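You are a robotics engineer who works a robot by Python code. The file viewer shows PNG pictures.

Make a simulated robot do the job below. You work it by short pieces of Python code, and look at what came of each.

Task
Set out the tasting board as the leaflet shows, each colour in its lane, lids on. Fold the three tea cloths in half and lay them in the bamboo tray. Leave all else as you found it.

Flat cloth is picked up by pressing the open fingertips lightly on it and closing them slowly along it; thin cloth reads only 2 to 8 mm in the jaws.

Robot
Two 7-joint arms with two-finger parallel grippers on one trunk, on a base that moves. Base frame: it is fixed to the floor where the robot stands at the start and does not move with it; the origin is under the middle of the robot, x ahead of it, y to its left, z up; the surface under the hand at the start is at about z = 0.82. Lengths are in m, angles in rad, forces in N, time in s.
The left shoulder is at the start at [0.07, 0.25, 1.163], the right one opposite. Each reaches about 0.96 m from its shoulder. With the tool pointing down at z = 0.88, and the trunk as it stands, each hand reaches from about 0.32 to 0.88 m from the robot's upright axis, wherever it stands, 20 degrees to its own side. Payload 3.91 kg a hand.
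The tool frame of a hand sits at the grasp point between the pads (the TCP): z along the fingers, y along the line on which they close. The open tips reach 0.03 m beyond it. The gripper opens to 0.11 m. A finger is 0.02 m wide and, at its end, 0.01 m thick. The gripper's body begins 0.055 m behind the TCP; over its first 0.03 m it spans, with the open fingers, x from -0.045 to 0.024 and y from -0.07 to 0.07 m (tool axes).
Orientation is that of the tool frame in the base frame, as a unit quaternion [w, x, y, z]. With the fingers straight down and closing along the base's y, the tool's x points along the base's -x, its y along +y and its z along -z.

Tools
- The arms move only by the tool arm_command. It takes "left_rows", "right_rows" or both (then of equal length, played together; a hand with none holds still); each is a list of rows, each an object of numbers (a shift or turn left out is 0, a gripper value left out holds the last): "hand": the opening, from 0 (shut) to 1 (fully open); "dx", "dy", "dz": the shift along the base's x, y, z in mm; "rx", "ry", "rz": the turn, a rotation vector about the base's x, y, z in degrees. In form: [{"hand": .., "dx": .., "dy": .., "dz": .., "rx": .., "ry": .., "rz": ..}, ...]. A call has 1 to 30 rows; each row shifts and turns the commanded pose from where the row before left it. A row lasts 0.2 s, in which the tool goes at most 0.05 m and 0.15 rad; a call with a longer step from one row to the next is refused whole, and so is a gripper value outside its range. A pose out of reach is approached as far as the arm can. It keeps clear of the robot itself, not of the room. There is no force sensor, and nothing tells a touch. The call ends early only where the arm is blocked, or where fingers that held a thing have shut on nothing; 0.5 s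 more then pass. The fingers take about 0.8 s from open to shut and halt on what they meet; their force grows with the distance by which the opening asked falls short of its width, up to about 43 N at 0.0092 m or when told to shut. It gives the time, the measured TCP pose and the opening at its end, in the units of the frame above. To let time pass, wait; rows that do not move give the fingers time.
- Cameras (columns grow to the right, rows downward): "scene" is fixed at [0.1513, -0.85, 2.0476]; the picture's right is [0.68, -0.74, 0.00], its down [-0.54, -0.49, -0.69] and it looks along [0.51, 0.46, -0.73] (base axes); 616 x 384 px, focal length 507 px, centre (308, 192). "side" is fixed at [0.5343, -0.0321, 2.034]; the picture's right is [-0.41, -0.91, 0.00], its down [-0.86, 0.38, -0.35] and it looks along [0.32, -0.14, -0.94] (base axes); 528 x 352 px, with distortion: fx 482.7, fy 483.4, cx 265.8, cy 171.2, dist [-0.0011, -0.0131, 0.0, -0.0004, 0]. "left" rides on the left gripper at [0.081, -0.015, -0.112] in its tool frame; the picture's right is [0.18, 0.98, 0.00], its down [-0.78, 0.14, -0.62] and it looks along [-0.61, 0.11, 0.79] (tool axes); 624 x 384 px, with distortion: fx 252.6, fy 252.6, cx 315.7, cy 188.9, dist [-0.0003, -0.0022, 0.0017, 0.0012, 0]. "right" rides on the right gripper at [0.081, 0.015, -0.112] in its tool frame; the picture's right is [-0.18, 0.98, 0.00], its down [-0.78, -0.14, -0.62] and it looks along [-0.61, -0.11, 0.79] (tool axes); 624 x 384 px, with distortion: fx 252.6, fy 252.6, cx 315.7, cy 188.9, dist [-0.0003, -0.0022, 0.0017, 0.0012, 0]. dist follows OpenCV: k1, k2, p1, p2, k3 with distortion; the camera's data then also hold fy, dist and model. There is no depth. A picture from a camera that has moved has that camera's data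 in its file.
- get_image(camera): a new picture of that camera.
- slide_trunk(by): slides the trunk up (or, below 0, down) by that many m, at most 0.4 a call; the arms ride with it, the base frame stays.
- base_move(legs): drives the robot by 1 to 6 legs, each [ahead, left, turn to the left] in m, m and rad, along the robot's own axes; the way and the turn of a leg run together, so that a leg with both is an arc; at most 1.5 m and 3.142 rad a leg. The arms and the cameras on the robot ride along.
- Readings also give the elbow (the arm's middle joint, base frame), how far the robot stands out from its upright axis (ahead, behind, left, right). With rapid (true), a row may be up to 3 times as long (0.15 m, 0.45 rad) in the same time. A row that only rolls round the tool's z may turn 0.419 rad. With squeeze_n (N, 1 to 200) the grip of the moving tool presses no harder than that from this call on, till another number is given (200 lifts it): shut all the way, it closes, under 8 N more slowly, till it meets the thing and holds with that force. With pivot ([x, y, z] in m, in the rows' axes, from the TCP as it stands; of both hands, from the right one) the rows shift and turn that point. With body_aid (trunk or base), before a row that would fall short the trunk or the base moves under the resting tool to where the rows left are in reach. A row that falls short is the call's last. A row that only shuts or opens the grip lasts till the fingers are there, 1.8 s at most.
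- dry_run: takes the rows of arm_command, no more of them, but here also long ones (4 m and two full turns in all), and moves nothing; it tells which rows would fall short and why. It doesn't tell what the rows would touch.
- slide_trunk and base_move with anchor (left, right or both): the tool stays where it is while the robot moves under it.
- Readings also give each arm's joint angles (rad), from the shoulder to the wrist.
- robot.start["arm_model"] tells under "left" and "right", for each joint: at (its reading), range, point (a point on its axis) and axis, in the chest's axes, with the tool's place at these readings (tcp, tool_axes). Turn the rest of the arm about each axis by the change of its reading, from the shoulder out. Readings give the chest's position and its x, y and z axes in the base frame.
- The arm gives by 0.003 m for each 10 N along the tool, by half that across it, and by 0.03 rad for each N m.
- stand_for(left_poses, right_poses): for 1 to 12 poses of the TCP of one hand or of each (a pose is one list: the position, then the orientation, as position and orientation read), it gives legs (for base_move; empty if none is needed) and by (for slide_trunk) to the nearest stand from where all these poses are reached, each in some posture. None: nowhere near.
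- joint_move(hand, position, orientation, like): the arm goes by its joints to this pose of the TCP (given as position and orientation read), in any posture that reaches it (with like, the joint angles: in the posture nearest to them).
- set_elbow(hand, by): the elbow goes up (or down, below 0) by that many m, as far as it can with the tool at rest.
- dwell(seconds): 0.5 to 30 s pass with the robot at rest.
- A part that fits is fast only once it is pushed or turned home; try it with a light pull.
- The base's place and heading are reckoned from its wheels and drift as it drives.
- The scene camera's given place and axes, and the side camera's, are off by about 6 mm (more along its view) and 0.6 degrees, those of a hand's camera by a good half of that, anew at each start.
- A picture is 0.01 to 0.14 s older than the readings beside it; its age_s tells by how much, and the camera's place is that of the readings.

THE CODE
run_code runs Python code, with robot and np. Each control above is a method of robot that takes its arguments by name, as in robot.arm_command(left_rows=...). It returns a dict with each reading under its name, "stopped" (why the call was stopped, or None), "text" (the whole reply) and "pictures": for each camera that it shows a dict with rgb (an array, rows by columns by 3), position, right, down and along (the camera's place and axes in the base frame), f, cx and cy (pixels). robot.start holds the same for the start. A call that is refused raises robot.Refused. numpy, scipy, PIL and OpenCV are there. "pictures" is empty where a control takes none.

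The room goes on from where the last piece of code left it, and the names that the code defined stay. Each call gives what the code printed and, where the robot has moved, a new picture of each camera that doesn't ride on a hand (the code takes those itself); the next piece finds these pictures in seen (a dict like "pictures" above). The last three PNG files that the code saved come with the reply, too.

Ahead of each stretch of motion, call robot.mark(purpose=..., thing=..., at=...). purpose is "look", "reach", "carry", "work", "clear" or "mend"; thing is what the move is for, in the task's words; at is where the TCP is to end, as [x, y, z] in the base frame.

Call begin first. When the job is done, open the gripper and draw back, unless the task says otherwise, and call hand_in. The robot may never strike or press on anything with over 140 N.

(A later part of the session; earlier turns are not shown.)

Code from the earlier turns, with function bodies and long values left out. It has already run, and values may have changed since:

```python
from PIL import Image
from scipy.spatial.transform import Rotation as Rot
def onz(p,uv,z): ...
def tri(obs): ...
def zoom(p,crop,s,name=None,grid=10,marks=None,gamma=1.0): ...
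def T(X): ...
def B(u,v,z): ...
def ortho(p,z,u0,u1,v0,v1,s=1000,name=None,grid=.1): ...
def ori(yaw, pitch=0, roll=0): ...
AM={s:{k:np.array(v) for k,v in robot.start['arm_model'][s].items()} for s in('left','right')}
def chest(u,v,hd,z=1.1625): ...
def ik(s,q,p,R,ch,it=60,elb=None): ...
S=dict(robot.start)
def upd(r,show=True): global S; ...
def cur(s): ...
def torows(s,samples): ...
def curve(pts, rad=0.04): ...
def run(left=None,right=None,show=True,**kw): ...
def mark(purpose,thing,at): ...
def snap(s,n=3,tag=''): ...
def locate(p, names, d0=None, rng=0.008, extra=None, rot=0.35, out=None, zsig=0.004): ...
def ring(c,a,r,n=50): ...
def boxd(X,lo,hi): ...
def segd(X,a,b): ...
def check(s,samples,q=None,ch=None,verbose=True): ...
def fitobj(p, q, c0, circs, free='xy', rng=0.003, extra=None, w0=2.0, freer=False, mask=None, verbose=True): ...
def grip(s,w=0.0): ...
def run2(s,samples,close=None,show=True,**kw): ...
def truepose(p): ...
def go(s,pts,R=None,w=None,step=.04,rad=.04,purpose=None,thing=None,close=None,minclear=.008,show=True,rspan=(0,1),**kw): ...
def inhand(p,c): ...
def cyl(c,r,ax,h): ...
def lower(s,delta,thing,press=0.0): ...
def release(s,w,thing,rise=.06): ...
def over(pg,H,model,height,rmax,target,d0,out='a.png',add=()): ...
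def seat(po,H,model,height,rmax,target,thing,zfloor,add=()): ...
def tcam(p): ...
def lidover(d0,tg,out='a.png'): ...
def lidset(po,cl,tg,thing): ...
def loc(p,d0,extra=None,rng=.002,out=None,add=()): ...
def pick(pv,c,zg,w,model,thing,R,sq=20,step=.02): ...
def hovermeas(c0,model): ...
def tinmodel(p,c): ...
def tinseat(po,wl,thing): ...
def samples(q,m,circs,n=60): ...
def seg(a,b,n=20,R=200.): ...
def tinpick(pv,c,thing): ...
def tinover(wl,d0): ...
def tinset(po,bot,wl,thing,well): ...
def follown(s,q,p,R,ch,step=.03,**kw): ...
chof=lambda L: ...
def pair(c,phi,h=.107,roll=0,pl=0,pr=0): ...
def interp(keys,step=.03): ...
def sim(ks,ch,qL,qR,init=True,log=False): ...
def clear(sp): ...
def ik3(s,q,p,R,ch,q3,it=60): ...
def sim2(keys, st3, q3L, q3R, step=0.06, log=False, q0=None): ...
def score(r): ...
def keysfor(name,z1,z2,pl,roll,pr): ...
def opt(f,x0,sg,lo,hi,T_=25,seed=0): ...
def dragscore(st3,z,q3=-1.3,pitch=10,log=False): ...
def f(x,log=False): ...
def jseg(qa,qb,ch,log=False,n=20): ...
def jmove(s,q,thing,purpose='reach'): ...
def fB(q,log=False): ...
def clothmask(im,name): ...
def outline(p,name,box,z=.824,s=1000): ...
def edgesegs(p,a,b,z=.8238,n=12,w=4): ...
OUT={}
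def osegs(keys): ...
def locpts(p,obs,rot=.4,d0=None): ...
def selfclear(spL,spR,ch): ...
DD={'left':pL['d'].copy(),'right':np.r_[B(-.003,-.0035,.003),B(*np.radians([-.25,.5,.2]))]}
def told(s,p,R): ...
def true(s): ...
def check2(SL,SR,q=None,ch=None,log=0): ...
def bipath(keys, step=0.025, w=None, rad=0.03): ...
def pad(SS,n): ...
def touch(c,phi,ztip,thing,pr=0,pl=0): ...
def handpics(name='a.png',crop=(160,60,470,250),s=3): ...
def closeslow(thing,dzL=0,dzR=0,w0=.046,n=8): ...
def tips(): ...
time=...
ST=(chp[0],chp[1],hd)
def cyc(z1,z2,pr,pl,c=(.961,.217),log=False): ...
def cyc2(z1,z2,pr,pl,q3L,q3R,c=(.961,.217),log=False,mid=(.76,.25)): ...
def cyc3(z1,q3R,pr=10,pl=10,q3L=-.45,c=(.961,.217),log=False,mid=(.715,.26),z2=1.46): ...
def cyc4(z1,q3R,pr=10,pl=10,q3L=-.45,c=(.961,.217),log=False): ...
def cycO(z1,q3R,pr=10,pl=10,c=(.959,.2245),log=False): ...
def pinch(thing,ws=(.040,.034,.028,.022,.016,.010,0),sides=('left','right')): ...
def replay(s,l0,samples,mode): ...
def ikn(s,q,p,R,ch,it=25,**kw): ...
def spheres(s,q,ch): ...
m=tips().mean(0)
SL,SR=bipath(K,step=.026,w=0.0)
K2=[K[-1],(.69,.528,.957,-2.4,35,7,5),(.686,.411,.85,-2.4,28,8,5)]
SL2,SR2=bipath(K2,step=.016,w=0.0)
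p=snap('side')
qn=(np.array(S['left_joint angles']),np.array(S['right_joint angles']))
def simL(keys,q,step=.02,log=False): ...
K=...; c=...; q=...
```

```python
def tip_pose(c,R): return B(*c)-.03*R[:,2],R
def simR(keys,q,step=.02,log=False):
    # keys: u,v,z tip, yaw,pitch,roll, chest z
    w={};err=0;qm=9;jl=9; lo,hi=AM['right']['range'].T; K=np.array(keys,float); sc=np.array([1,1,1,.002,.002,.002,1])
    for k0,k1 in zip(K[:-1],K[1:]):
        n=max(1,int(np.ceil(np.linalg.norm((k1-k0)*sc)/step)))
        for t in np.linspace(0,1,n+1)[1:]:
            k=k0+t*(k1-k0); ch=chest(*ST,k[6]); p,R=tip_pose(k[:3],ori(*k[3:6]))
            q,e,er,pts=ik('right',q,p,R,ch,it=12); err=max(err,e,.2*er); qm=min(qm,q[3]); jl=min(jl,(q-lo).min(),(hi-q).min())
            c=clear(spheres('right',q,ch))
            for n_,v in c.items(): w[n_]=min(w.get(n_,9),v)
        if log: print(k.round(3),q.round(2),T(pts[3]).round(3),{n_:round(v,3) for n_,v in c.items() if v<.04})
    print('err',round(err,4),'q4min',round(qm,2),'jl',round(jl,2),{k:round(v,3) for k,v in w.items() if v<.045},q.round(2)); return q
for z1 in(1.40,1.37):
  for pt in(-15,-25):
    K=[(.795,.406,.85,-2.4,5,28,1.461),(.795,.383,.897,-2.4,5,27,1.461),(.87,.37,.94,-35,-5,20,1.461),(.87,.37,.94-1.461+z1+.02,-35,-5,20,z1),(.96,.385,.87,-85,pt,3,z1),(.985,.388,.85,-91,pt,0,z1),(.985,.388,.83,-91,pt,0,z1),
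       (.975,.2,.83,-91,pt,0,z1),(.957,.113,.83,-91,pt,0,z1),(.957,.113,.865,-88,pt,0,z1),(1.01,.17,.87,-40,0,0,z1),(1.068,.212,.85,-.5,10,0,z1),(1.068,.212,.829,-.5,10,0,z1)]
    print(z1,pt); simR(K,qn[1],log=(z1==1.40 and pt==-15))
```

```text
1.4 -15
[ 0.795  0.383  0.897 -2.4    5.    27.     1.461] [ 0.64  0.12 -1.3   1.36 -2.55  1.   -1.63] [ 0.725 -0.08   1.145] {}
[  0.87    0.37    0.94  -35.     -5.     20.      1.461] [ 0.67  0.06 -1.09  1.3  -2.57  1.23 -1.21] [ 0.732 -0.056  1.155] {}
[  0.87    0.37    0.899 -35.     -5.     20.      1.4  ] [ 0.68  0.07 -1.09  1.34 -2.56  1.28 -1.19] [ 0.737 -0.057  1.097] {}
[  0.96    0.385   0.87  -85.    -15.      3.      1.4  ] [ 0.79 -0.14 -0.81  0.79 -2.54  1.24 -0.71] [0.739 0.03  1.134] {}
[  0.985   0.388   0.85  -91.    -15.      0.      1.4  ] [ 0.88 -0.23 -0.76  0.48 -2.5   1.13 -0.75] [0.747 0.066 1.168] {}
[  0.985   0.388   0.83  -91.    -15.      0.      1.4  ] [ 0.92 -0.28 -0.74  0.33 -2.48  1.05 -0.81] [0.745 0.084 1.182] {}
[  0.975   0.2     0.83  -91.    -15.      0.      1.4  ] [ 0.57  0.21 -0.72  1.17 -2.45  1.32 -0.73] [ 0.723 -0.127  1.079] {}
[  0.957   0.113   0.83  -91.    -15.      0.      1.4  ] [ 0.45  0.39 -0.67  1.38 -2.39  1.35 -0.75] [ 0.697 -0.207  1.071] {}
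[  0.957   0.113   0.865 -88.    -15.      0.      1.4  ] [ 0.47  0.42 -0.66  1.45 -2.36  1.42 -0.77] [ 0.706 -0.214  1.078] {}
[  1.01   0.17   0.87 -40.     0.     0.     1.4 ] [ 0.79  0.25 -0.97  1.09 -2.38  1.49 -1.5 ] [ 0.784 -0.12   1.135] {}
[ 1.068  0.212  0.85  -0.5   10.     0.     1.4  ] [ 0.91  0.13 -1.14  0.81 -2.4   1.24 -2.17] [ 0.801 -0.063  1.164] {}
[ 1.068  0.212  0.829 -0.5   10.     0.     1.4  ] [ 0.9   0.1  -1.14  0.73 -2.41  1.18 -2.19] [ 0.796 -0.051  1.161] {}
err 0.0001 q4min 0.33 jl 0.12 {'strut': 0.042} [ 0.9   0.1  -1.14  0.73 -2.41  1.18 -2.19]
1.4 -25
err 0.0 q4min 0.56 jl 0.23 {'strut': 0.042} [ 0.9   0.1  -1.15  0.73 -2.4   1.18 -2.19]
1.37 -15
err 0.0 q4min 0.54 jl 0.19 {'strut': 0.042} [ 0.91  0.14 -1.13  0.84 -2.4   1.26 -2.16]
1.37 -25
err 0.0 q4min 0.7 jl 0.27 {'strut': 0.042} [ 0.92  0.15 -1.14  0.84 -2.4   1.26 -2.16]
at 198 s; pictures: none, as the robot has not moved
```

```python
def tippath(s,keys,n,ws=None,rad=.03):
    # keys: u,v,z of the tip, yaw, pitch, roll
    K=np.array(keys,float); sc=np.array([1,1,1,.003,.003,.003]); C,L=curve(list(K*sc),rad)
    t=np.linspace(0,1,n+1)[1:]; f=t-.3*np.sin(2*np.pi*t)/(2*np.pi); o=[]
    for i,x in enumerate(f):
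        k=np.array([np.interp(x*L[-1],L,C[:,j]) for j in range(6)])/sc
        o.append((*told(s,*tip_pose(k[:3],ori(*k[3:6]))),None if ws is None else float(ws[i])))
    return o
def steps(s,SS):
    r=torows(s,SS); return round(max(np.linalg.norm([x['dx'],x['dy'],x['dz']]) for x in r),1),round(max(np.linalg.norm([x['rx'],x['ry'],x['rz']]) for x in r),1)
o=tips(); n=12
KL=[(*o[0],-2.4,8,28),(o[0][0]-.005,o[0][1]-.024,o[0][2]+.047,-2.4,8,27),(.59,.345,.93,-2.4,9,17),(.63,.29,.945,-2.4,10,8)]
KR=[(*o[1],-2.4,5,28),(o[1][0]-.003,o[1][1]-.024,o[1][2]+.047,-2.4,5,27),(.82,.375,.935,-18,0,20),(.885,.385,.95,-55,-12,8)]
SL=tippath('left',KL,n,np.r_[.016,.016,.018,np.linspace(.022,.046,n-3)]); SR=tippath('right',KR,n,np.r_[.016,.016,.018,.022,np.linspace(.032,.09,n-4)])
print(steps('left',SL),steps('right',SR)); q,c,e=check2(SL,SR,log=2)
print([T(x[0]).round(3).tolist() for x in SR[:5]])
if c>.025:
    mark('clear','orange tea cloth',SR[-1][0])
    upd(robot.arm_command(left_rows=[{'hand':.016/.11}]+torows('left',SL),right_rows=[{'hand':.016/.11}]+torows('right',SR))); tips()
    time.sleep(.5)
    a=snap('left'); b=snap('right'); p=snap('side',5)
    i1=ortho(p,.836,.52,.86,.34,.60,s=2500,grid=.02); i2=ortho(tcam({**a,'d':DD['left']}),.836,.52,.86,.34,.60,s=2500,grid=.02)
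    Image.fromarray(np.hstack([np.array(i1),np.array(i2)])).save('a.png')
    Image.fromarray(np.hstack([a['rgb'],b['rgb']])).save('b.png')
```

```text
tips [[0.5772, 0.4149, 0.8504], [0.795, 0.4059, 0.8503]] mid [0.6861 0.4104 0.8504] phi -2.38 half 0.109
(np.float64(17.4), np.float64(3.1)) (np.float64(18.7), np.float64(7.9))
0 L [-0.5 -0.  -0.2  1.9 -0.6 -1.3 -0. ] [0.18 0.28 1.1 ] R [ 0.6  0.1 -1.3  1.2 -2.6  0.9 -1.7] [ 0.71 -0.06  1.14] {'body': 0.034}
2 L [-0.5 -0.1 -0.3  2.  -0.6 -1.4 -0. ] [0.17 0.27 1.1 ] R [ 0.6  0.1 -1.3  1.3 -2.6  1.  -1.6] [ 0.72 -0.07  1.14] {'body': 0.031}
4 L [-0.5 -0.1 -0.3  2.1 -0.6 -1.4 -0.1] [0.18 0.26 1.1 ] R [ 0.7  0.1 -1.2  1.4 -2.6  1.2 -1.4] [ 0.73 -0.06  1.15] {'body': 0.025}
6 L [-0.5 -0.1 -0.3  2.1 -0.5 -1.5 -0.1] [0.19 0.25 1.1 ] R [ 0.7  0.  -1.1  1.3 -2.6  1.3 -1.3] [ 0.73 -0.04  1.16] {'body': 0.012}
8 L [-0.5 -0.1 -0.3  2.1 -0.5 -1.6 -0.1] [0.2  0.24 1.1 ] R [ 0.7 -0.  -1.1  1.2 -2.5  1.3 -1.1] [ 0.73 -0.02  1.16] {'body': 0.004}
10 L [-0.4 -0.1 -0.4  2.1 -0.4 -1.6 -0.1] [0.22 0.25 1.09] R [ 0.7 -0.1 -1.   1.1 -2.5  1.4 -1. ] [ 0.73 -0.01  1.17] {'body': 0.004}
check2 n 12 err 0.0 jlim 0.26 {'Rshelf': 0.035, 'body': 0.004} elbows [0.22 0.25 1.09] [ 0.73 -0.    1.17]
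[[0.794, 0.39, 0.889], [0.793, 0.382, 0.904], [0.795, 0.375, 0.921], [0.802, 0.372, 0.937], [0.812, 0.371, 0.951]]
left T [0.6237 0.2895 0.966 ] w 0.0459 q [-0.4  -0.15 -0.37  2.13 -0.39 -1.61 -0.12] elb [0.224 0.242 1.091]
right T [0.8879 0.3814 0.9774] w 0.0901 q [ 0.72 -0.06 -0.96  1.1  -2.52  1.36 -0.99] elb [ 0.731 -0.006  1.168]
t 201.4 base [0.3523, -0.0377, -0.052] chest z 1.4608
tips [[0.6295, 0.2903, 0.9447], [0.8854, 0.3845, 0.9501]] mid [0.7575 0.3374 0.9474] phi 20.22 half 0.1363
at 201 s; pictures: scene, side, a.png, b.png
```

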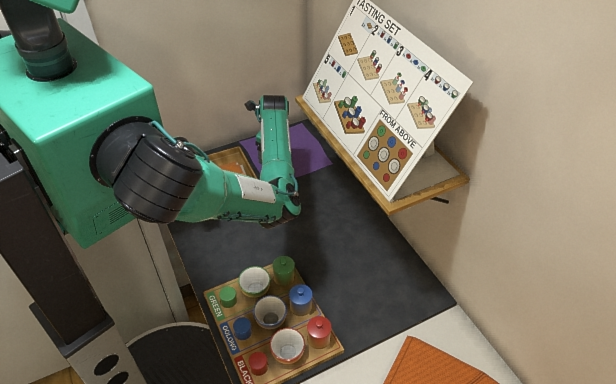

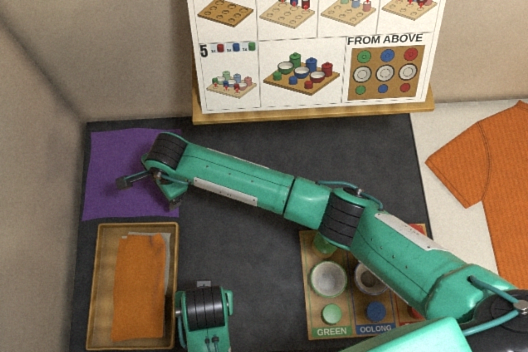

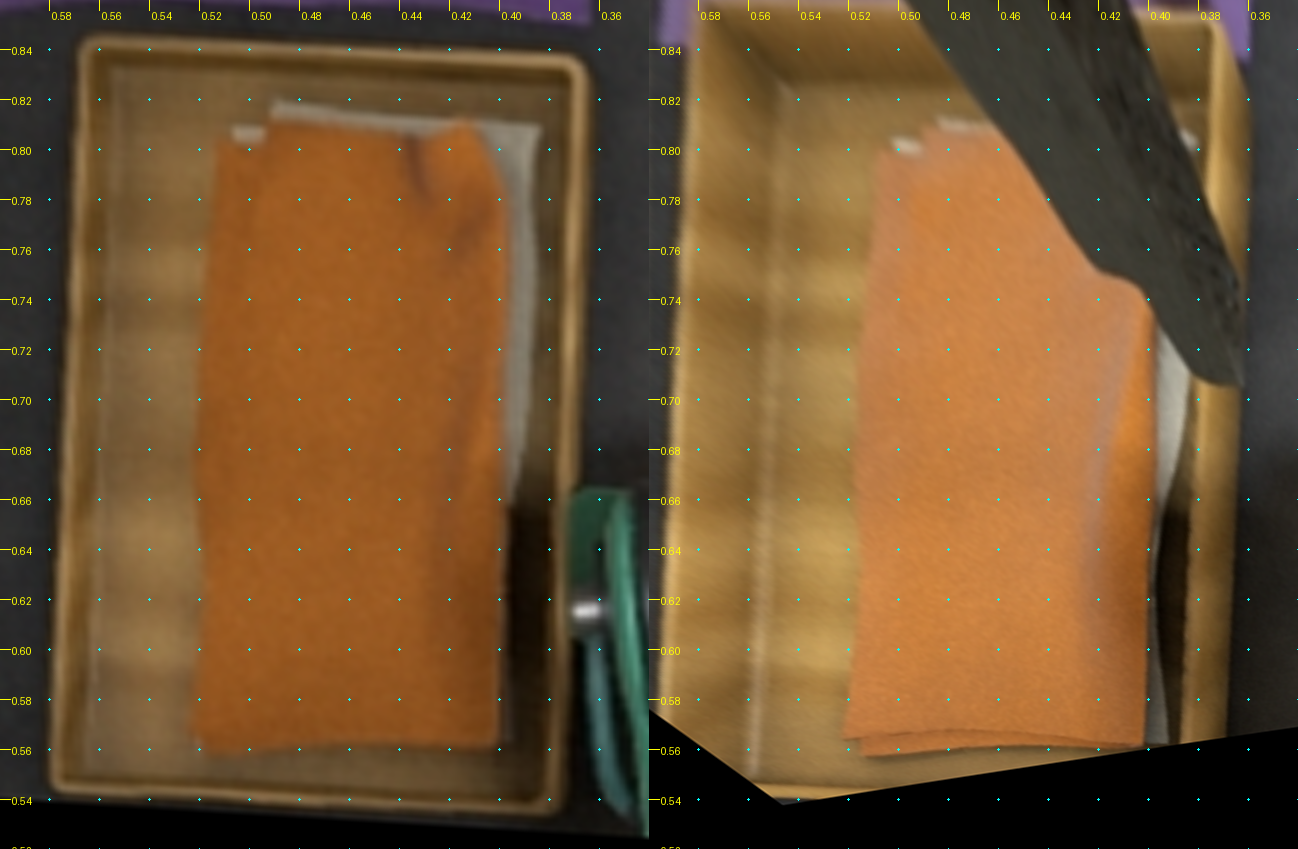

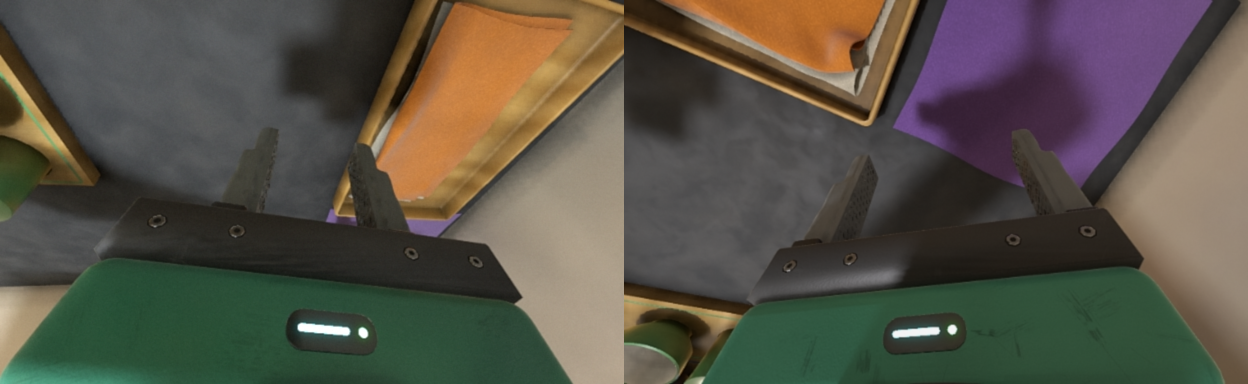

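```python
zoom(b,(150,0,310,130),8,'a.png',gamma=.8)
psc=snap('scene',5); zoom(psc,(200,135,270,185),14,'b.png',gamma=.8)
zoom(p,(105,215,185,275),12,'c.png',gamma=.8)
```

```text
at 201 s; pictures: a.png, b.png, c.png
```

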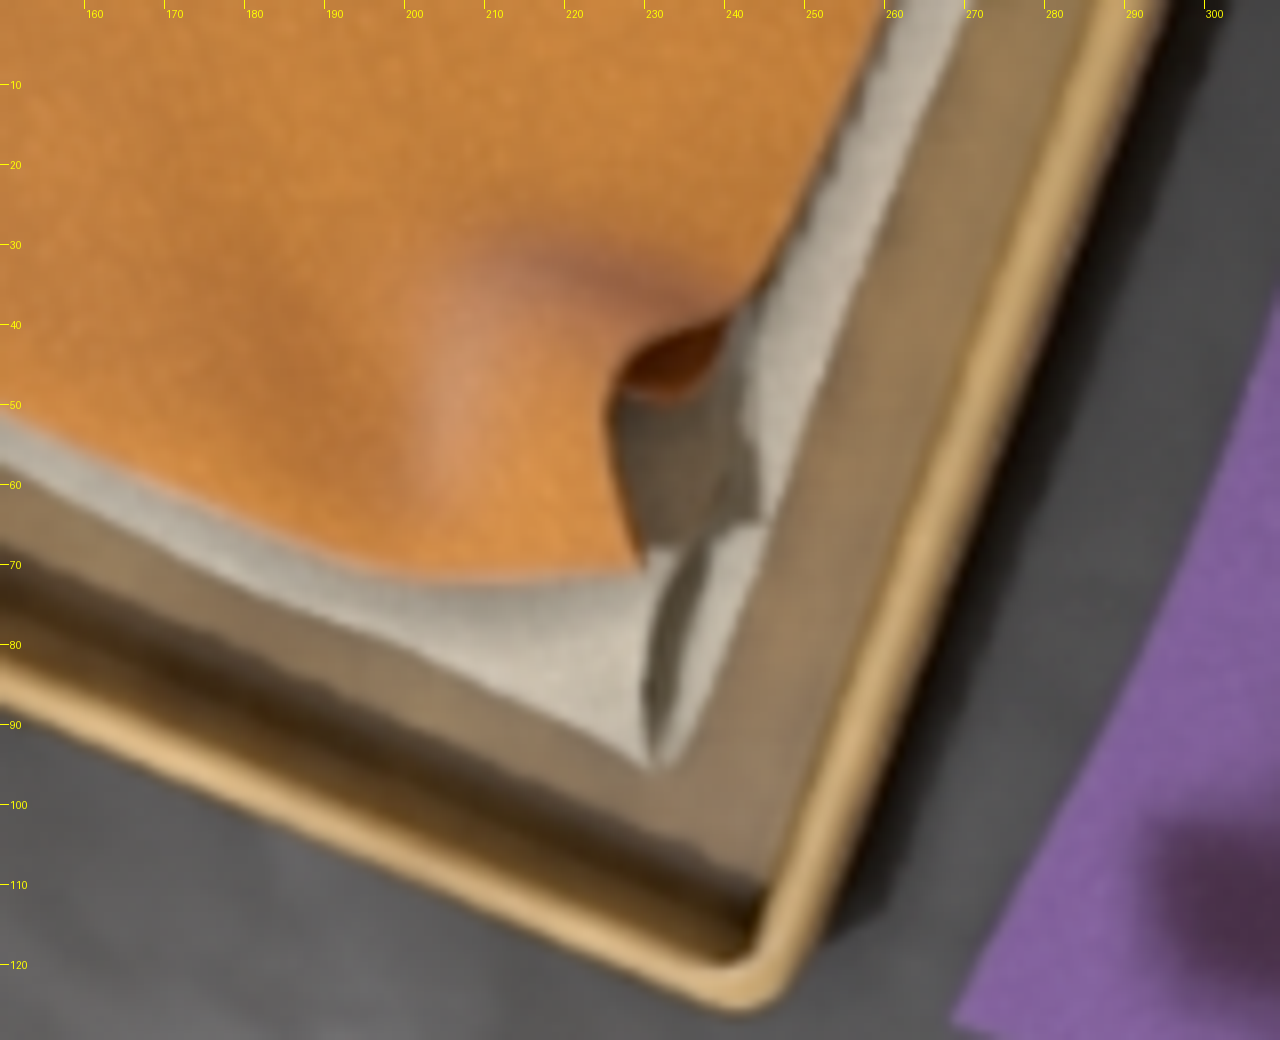

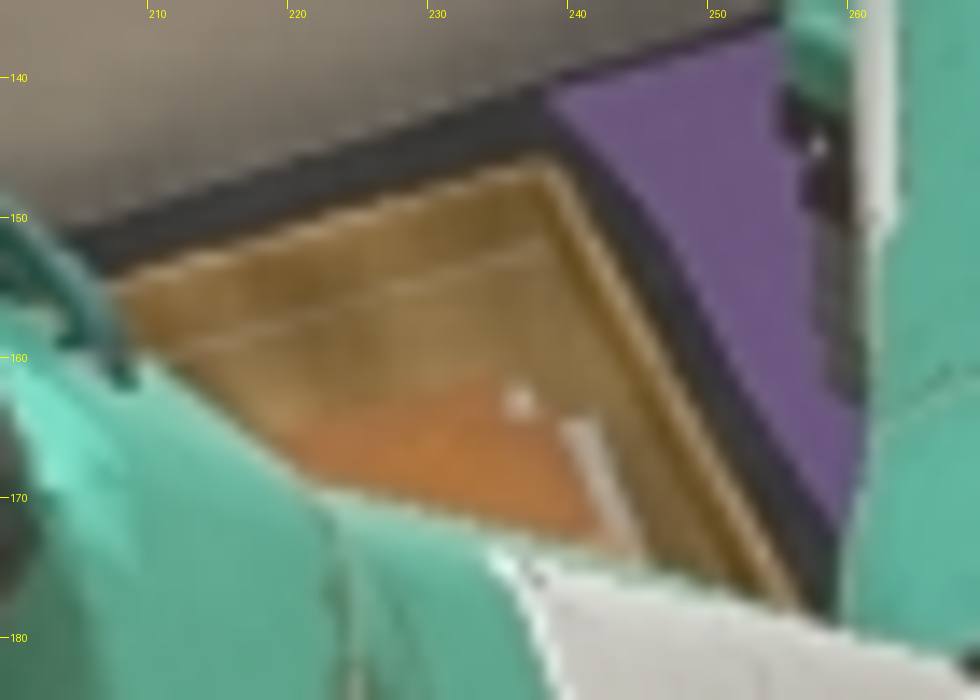

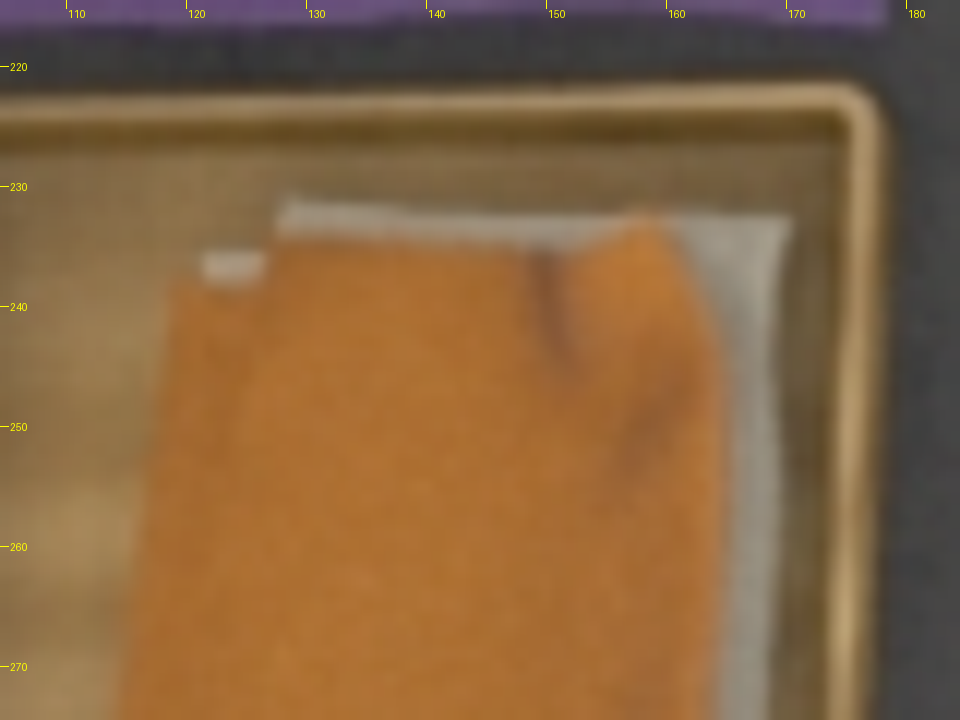

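```python
cb=tcam({**b,'d':DD['right']})
for ur,us in [((229.8,70.5),(159.5,232.3)),((225.3,50),(155,233.5)),((231.5,95.5),(170.3,232.6)),((268.3,127),(178,216.3))]:
    X,res=tri([(cb,np.array(ur)),(p,np.array(us))]); print(T(X).round(4),res)
```

```text
[0.8054 0.4056 0.8627] [array([0.2, 0.5]), array([-0.1,  0.1])]
[0.8004 0.4172 0.8694] [array([0.8, 3.7]), array([-1. ,  0.5])]
[0.8084 0.3831 0.8401] [array([0.2, 0.6]), array([-0.2,  0.1])]
[0.8513 0.3655 0.8322] [array([0.7, 1. ]), array([-0.3,  0.4])]
at 201 s; pictures: none, as the robot has not moved
```

```python
mark('reach','purple tea cloth',cur('right')[0]-[0,0,.068])
upd(robot.slide_trunk(by=-0.068),False); o=tips()
KR=[(*o[1],-55,-12,8),(.95,.39,.875,-82,-20,2),(.986,.392,.862,-91.5,-22,0),(.986,.392,.845,-91.5,-22,0)]
SR=tippath('right',KR,8,np.linspace(.092,.102,8),rad=.02); print(steps('right',SR))
q,c,e=check2([],SR,log=2)
if c>.025 and e<.002:
    mark('reach','purple tea cloth',SR[-1][0]); run(right=SR); tips()
    time.sleep(.4); b=snap('right'); locate(b,osegs(['pR','pF'])+[seg(OUT['pN'][-1]*0+B(.853,.37,.824),B(.858,.41,.824),4)][:0],DD['right'],rng=.005,out='a.png')
    ortho(tcam(b),.824,.83,1.14,.30,.52,s=3000,grid=.02,name='b.png')
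```

```text
tips [[0.63, 0.2894, 0.8775], [0.8848, 0.385, 0.8823]] mid [0.7574 0.3372 0.8799] phi 20.56 half 0.1361
(np.float64(17.9), np.float64(6.7))
0 L [-0.4 -0.1 -0.4  2.1 -0.4 -1.6 -0.1] [0.22 0.24 1.02] R [ 0.7 -0.1 -0.9  1.1 -2.5  1.3 -1. ] [0.73 0.   1.1 ] {'body': 0.0}
2 L [-0.4 -0.1 -0.4  2.1 -0.4 -1.6 -0.1] [0.22 0.24 1.02] R [ 0.7 -0.1 -0.9  1.  -2.5  1.3 -0.9] [0.73 0.01 1.11] {'body': 0.0}
4 L [-0.4 -0.1 -0.4  2.1 -0.4 -1.6 -0.1] [0.22 0.24 1.02] R [ 0.8 -0.1 -0.8  0.8 -2.5  1.2 -0.8] [0.74 0.02 1.12] {'body': 0.0}
6 L [-0.4 -0.1 -0.4  2.1 -0.4 -1.6 -0.1] [0.22 0.24 1.02] R [ 0.8 -0.2 -0.7  0.7 -2.5  1.1 -0.7] [0.74 0.04 1.14] {'body': 0.0}
check2 n 8 err 0.0 jlim 0.22 {'body': 0.0} elbows [0.22 0.24 1.02] [0.74 0.05 1.14]
left T [0.624  0.2889 0.8983] w 0.0459 q [-0.4  -0.15 -0.38  2.13 -0.39 -1.61 -0.12] elb [0.224 0.243 1.023]
right T [0.9882 0.3858 0.8707] w 0.102 q [ 0.83 -0.18 -0.76  0.6  -2.44  1.06 -0.76] elb [0.745 0.042 1.14 ]
t 204.9 base [0.3523, -0.0377, -0.052] chest z 1.3934
tips [[0.6299, 0.2897, 0.877], [0.9861, 0.3926, 0.8446]] mid [0.808  0.3412 0.8608] phi 16.12 half 0.1854
locate: told->map shift uvz mm [ 0.8 -4.4  1.7] rot [ 0.04  0.   -0.05] n 44 med 0.22
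at 205 s; pictures: scene, side, a.png, b.png
```

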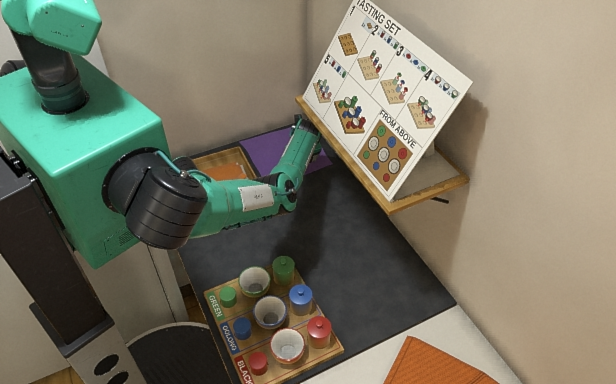

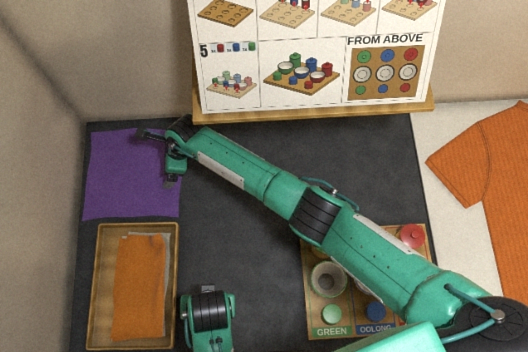

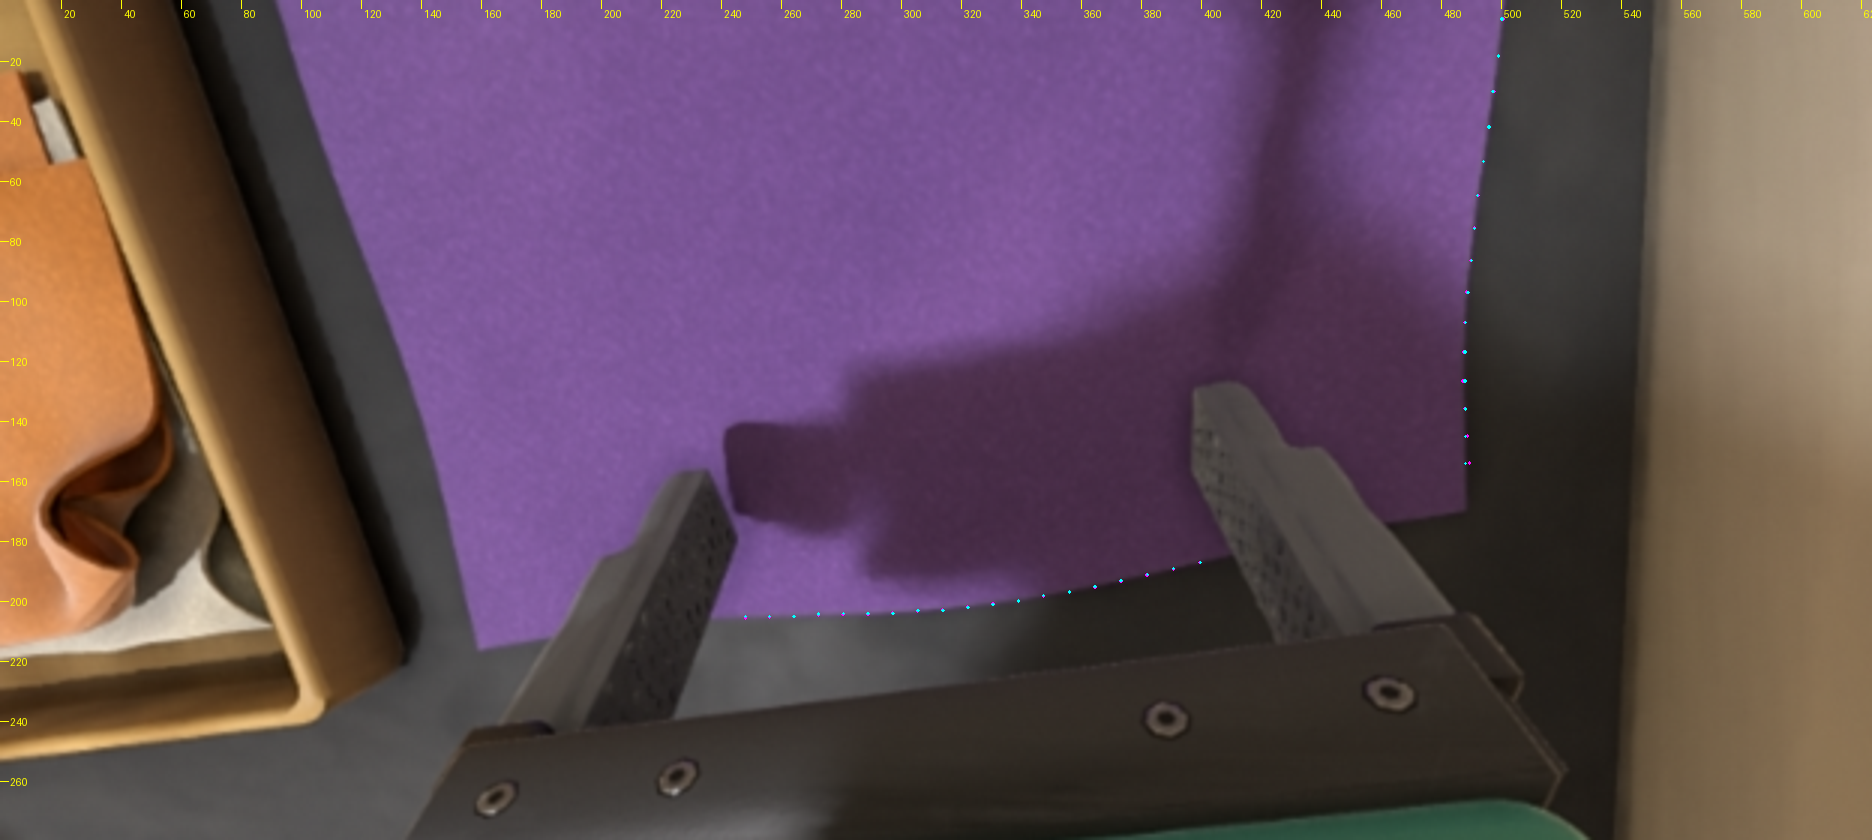

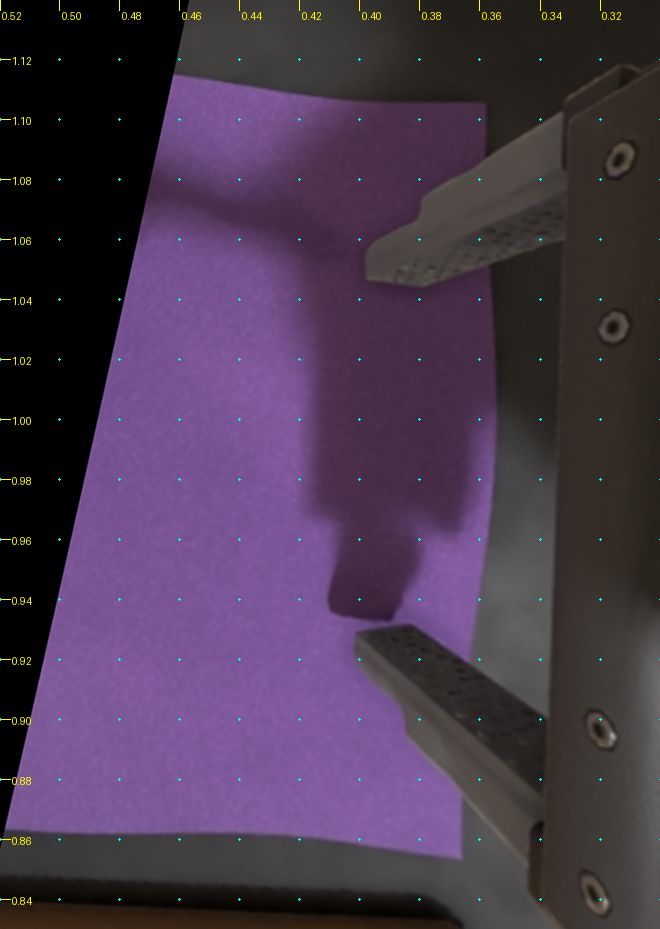

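```python
RS=ori(-91.5,-22,0)
def tp(c,R,w=None,s='right'): return (*told(s,*tip_pose(c,R)),w)
SR=[tp((.984,.393,z),RS) for z in(.838,.833,.8295,.8275)]
mark('reach','purple tea cloth',SR[-1][0]); run(right=SR); tips()
print('short of aim mm',(T(cur('right')[0]-SR[-1][0])*1000).round(1),'turn',np.degrees(T(Rot.from_matrix(cur('right')[1]@SR[-1][1].T).as_rotvec())).round(2))
b=snap('right'); zoom(b,(120,80,520,240),4,'a.png',gamma=.7)
```

```text
left T [0.6238 0.2886 0.8984] w 0.0459 q [-0.4  -0.15 -0.38  2.13 -0.39 -1.61 -0.12] elb [0.224 0.244 1.023]
right T [0.9863 0.386  0.8568] w 0.102 q [ 0.84 -0.2  -0.75  0.52 -2.42  1.02 -0.8 ] elb [0.743 0.051 1.145]
t 205.9 base [0.3523, -0.0377, -0.052] chest z 1.3935
tips [[0.6297, 0.2894, 0.8771], [0.9839, 0.3927, 0.8307]] mid [0.8068 0.3411 0.8539] phi 16.26 half 0.1845
short of aim mm [ 0.2 -0.3  3.2] turn [-0.04  0.41  0.16]
at 206 s; pictures: scene, side, a.png
```

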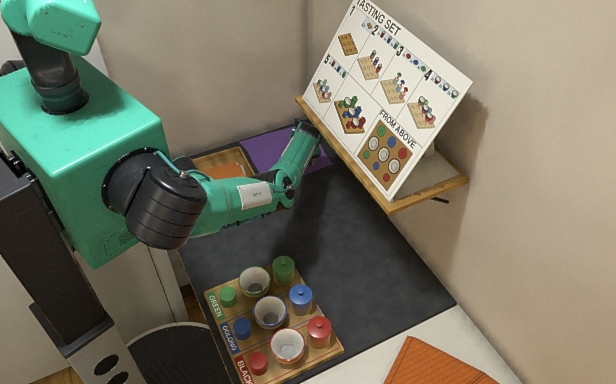

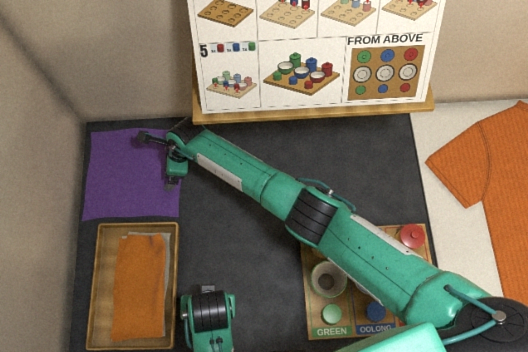

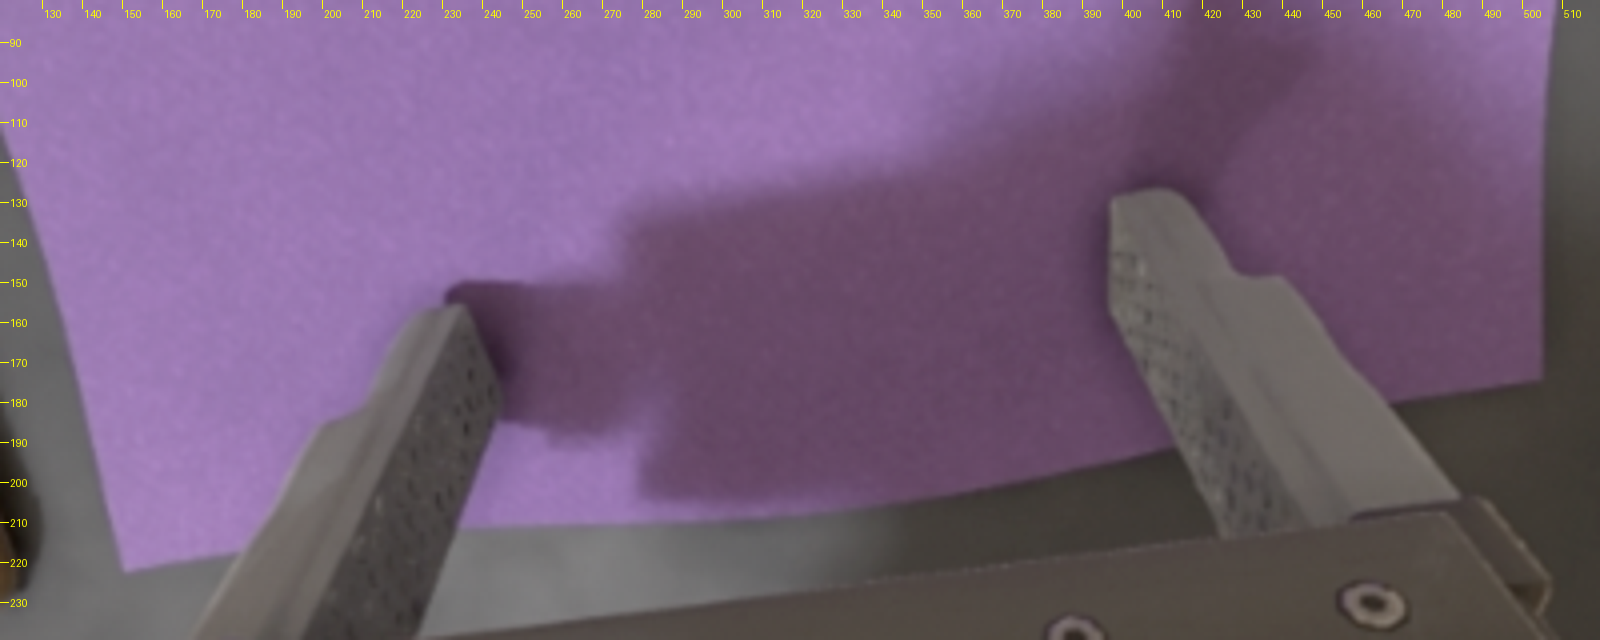

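```python
def uvrow(du,dv,dz=0,rv=0):
    d=B(du,dv,0)*1000; w=B(0,rv,0); return dict(dx=float(d[0]),dy=float(d[1]),dz=float(dz*1000),rx=float(w[0]),ry=float(w[1]))
rows=[uvrow(-.042*x,-x,0,.35 if i==0 else 0) for i,x in enumerate((.004,.010,.016,.018,.014,.008))]
mark('work','purple tea cloth (slide out of the corner)',cur('right')[0]+B(-.003,-.07,0))
upd(robot.arm_command(right_rows=rows)); tips()
b=snap('right'); zoom(b,(60,0,580,260),3,'a.png',gamma=.7)
p=snap('side'); ortho(p,.824,.78,1.16,.24,.66,s=2000,grid=.02,name='b.png')
```

```text
left T [0.624  0.2887 0.8983] w 0.0459 q [-0.4  -0.15 -0.38  2.13 -0.39 -1.61 -0.12] elb [0.224 0.244 1.023]
right T [0.9828 0.3172 0.8568] w 0.102 q [ 0.7   0.   -0.77  0.88 -2.41  1.13 -0.73] elb [ 0.739 -0.033  1.098]
t 207.5 base [0.3523, -0.0377, -0.052] chest z 1.3934
tips [[0.6299, 0.2896, 0.877], [0.9805, 0.3243, 0.8308]] mid [0.8052 0.3069 0.8539] phi 5.66 half 0.1761
at 208 s; pictures: scene, side, a.png, b.png
```

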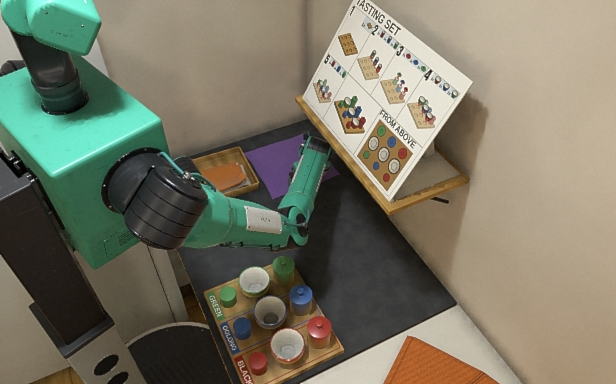

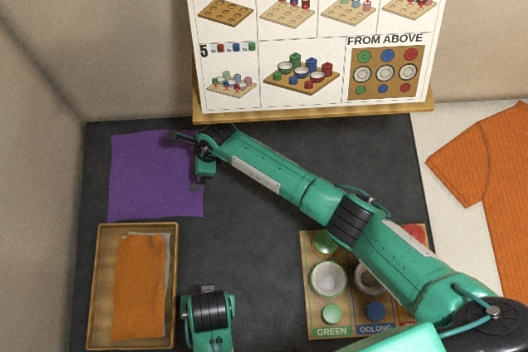

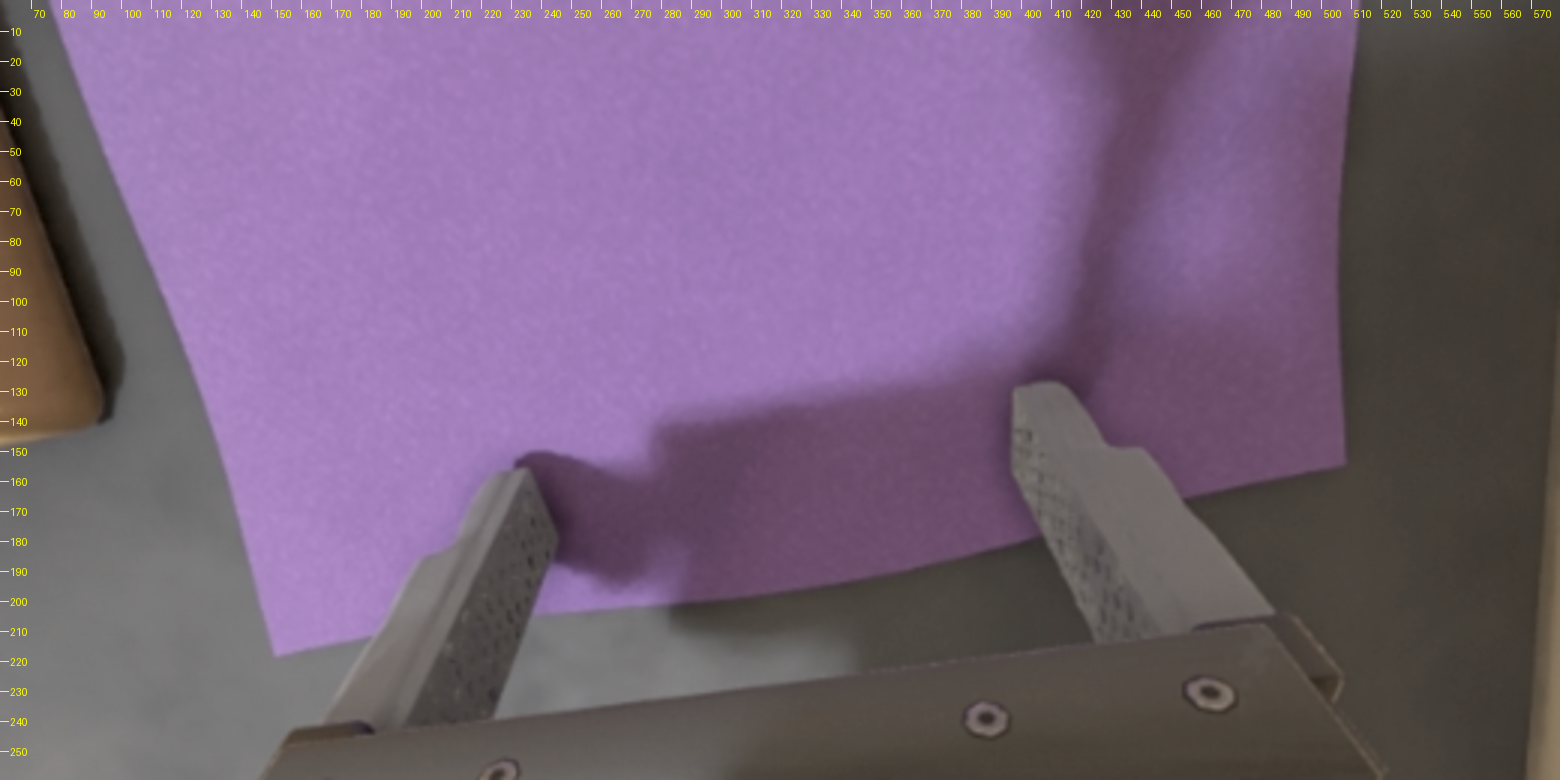

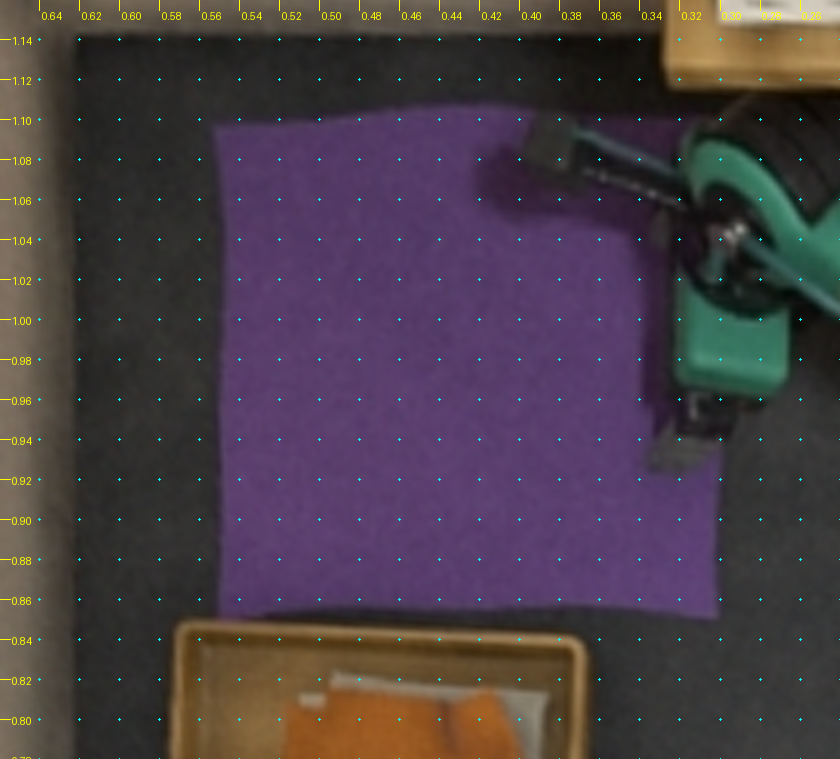

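```python
def edgeoff(b):
    c=tcam({**b,'d':DD['right']}); rgb=b['rgb'].astype(float); o=[]
    for x in(262,385):
        col=rgb[120:215,x-2:x+3].mean(1); pr=(col[:,0]+col[:,2])/2/(col[:,1]+1); k=np.where(pr>1.15)[0]
        y=120+k[np.argmax(np.diff(np.r_[k,999])>3)]+.5; o.append(T(onz(c,np.array([[x,y]]),.824))[0])
    tp_=T(true('right')[0]+.03*true('right')[1][:,2]); return [round(float(tp_[1]-x[1]),4) for x in o]
print('before',edgeoff(b))
xs=(.014,.034,.040,.028,.010); rows=[]
for i,x in enumerate(xs):
    r_=uvrow(-.02*x,-x,.0007 if i==0 else 0); r_['rz']=-2.0*x/sum(xs); rows.append(r_)
mark('work','purple tea cloth (slide out of the corner)',cur('right')[0]+B(-.003,-sum(xs),0))
upd(robot.arm_command(right_rows=rows)); tips()
b=snap('right'); zoom(b,(60,0,580,260),3,'a.png',gamma=.7); print('after',edgeoff(b))
p=snap('side'); ortho(p,.824,.78,1.16,.12,.54,s=2000,grid=.02,name='b.png')
```

```text
before [0.0274, 0.0289]
left T [0.6242 0.2884 0.8984] w 0.0459 q [-0.4  -0.15 -0.38  2.13 -0.39 -1.61 -0.12] elb [0.225 0.244 1.022]
right T [0.9809 0.191  0.8567] w 0.102 q [ 0.54  0.26 -0.69  1.23 -2.37  1.23 -0.72] elb [ 0.717 -0.148  1.065]
t 208.9 base [0.3523, -0.0376, -0.052] chest z 1.3922
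tips [[0.6301, 0.2892, 0.8771], [0.979, 0.1979, 0.8306]] mid [0.8045 0.2435 0.8539] phi -14.67 half 0.1803
after [0.0221, 0.0095]
at 209 s; pictures: scene, side, a.png, b.png
```

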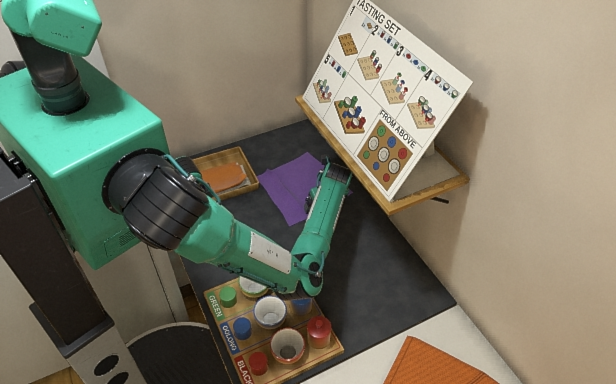

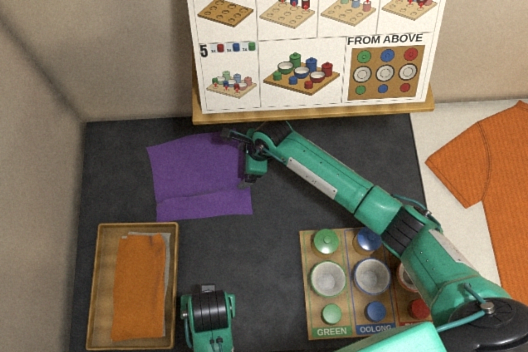

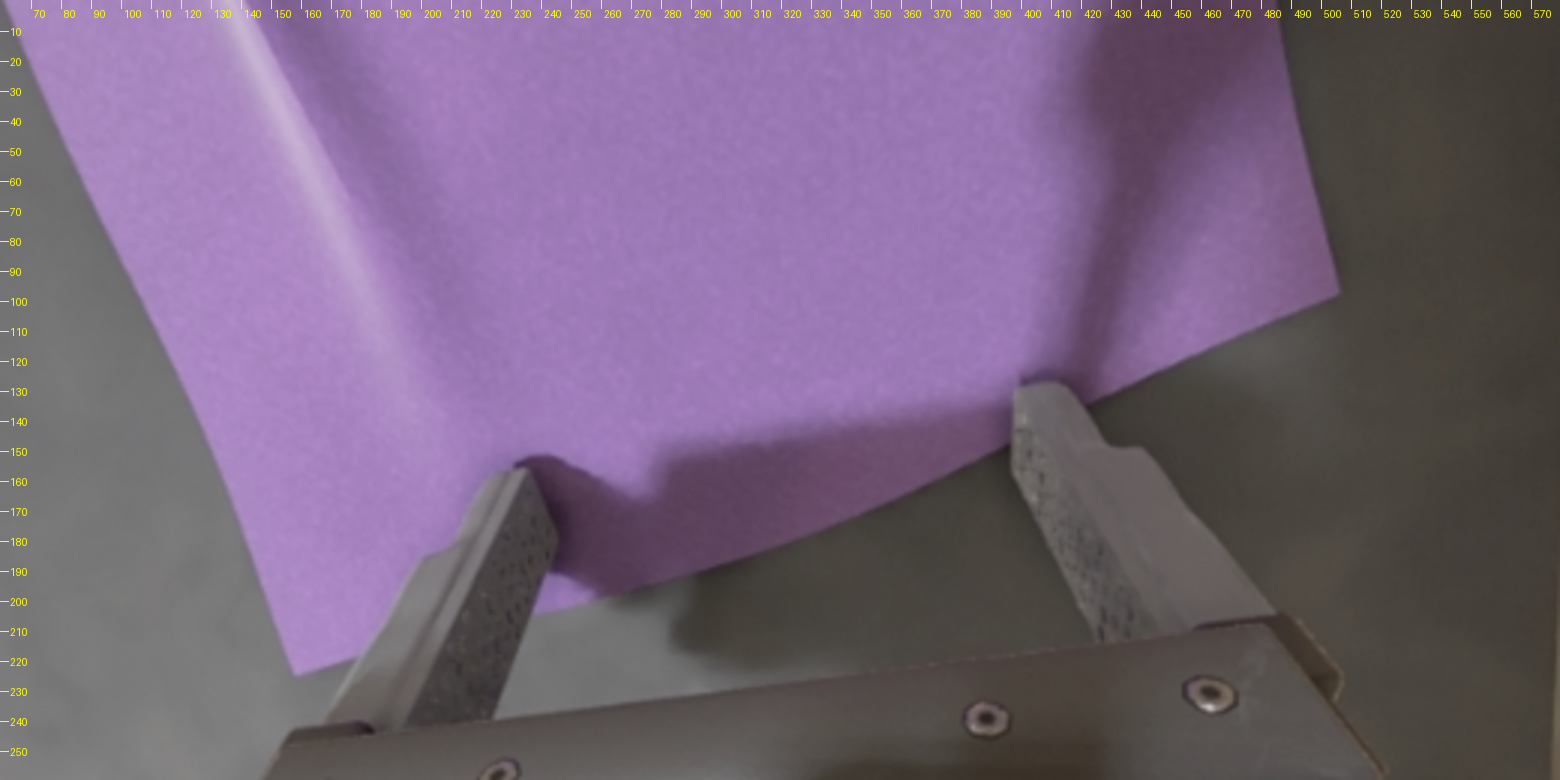

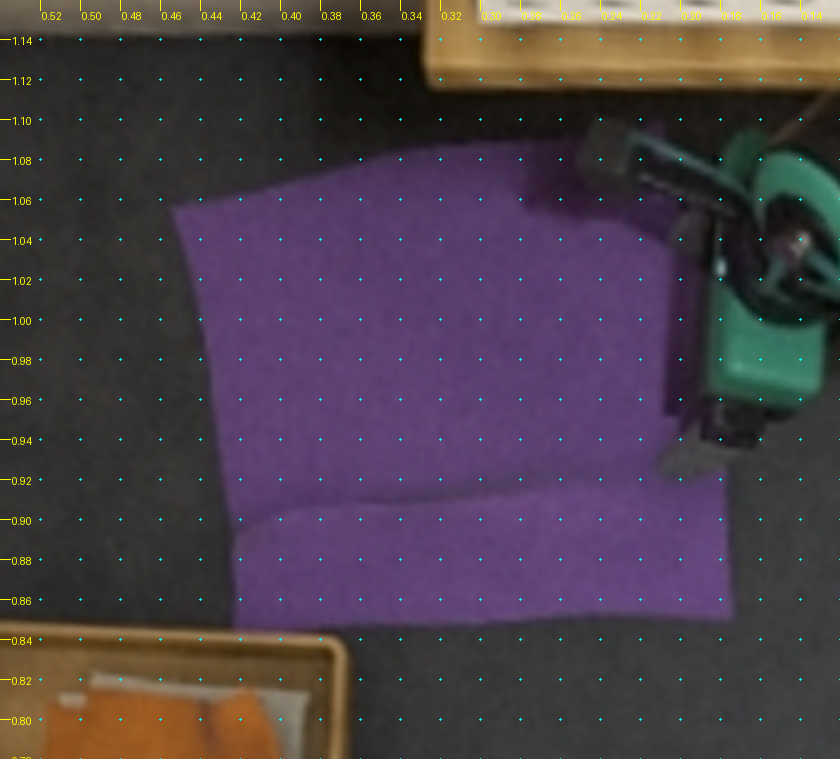

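```python
Rc=Rot.from_euler('z',np.radians(-2)).as_matrix()@Rot.from_rotvec(B(0,np.radians(.35),0)).as_matrix()@SR[-1][1]
print('turn vs commanded',np.degrees(T(Rot.from_matrix(cur('right')[1]@Rc.T).as_rotvec())).round(2))
print('told tilt of the finger line, deg',np.degrees(np.arcsin(cur('right')[1][2,1])).round(2), T(cur('right')[1][:,1]).round(3))
cb=tcam({**b,'d':DD['right']})
print(T(onz(cb,np.array([[158,224.5],[506,97.5],[300,185],[390,149]]),.824)).round(4))
p=snap('side',5); zoom(p,(135,120,275,230),9,'a.png',gamma=.6)
psc=snap('scene',5); zoom(psc,(230,130,360,240),9,'b.png',gamma=.6)
a=snap('left'); Image.fromarray(a['rgb']).resize((1248,768)).save('c.png')
```

```text
turn vs commanded [ 0.31  0.13 -0.12]
told tilt of the finger line, deg 0.19 [ 0.998 -0.067  0.003]
[[0.8473 0.1721 0.824 ]
 [1.097  0.2071 0.824 ]
 [0.9624 0.1798 0.824 ]
 [1.0261 0.1912 0.824 ]]
at 209 s; pictures: a.png, b.png, c.png
```

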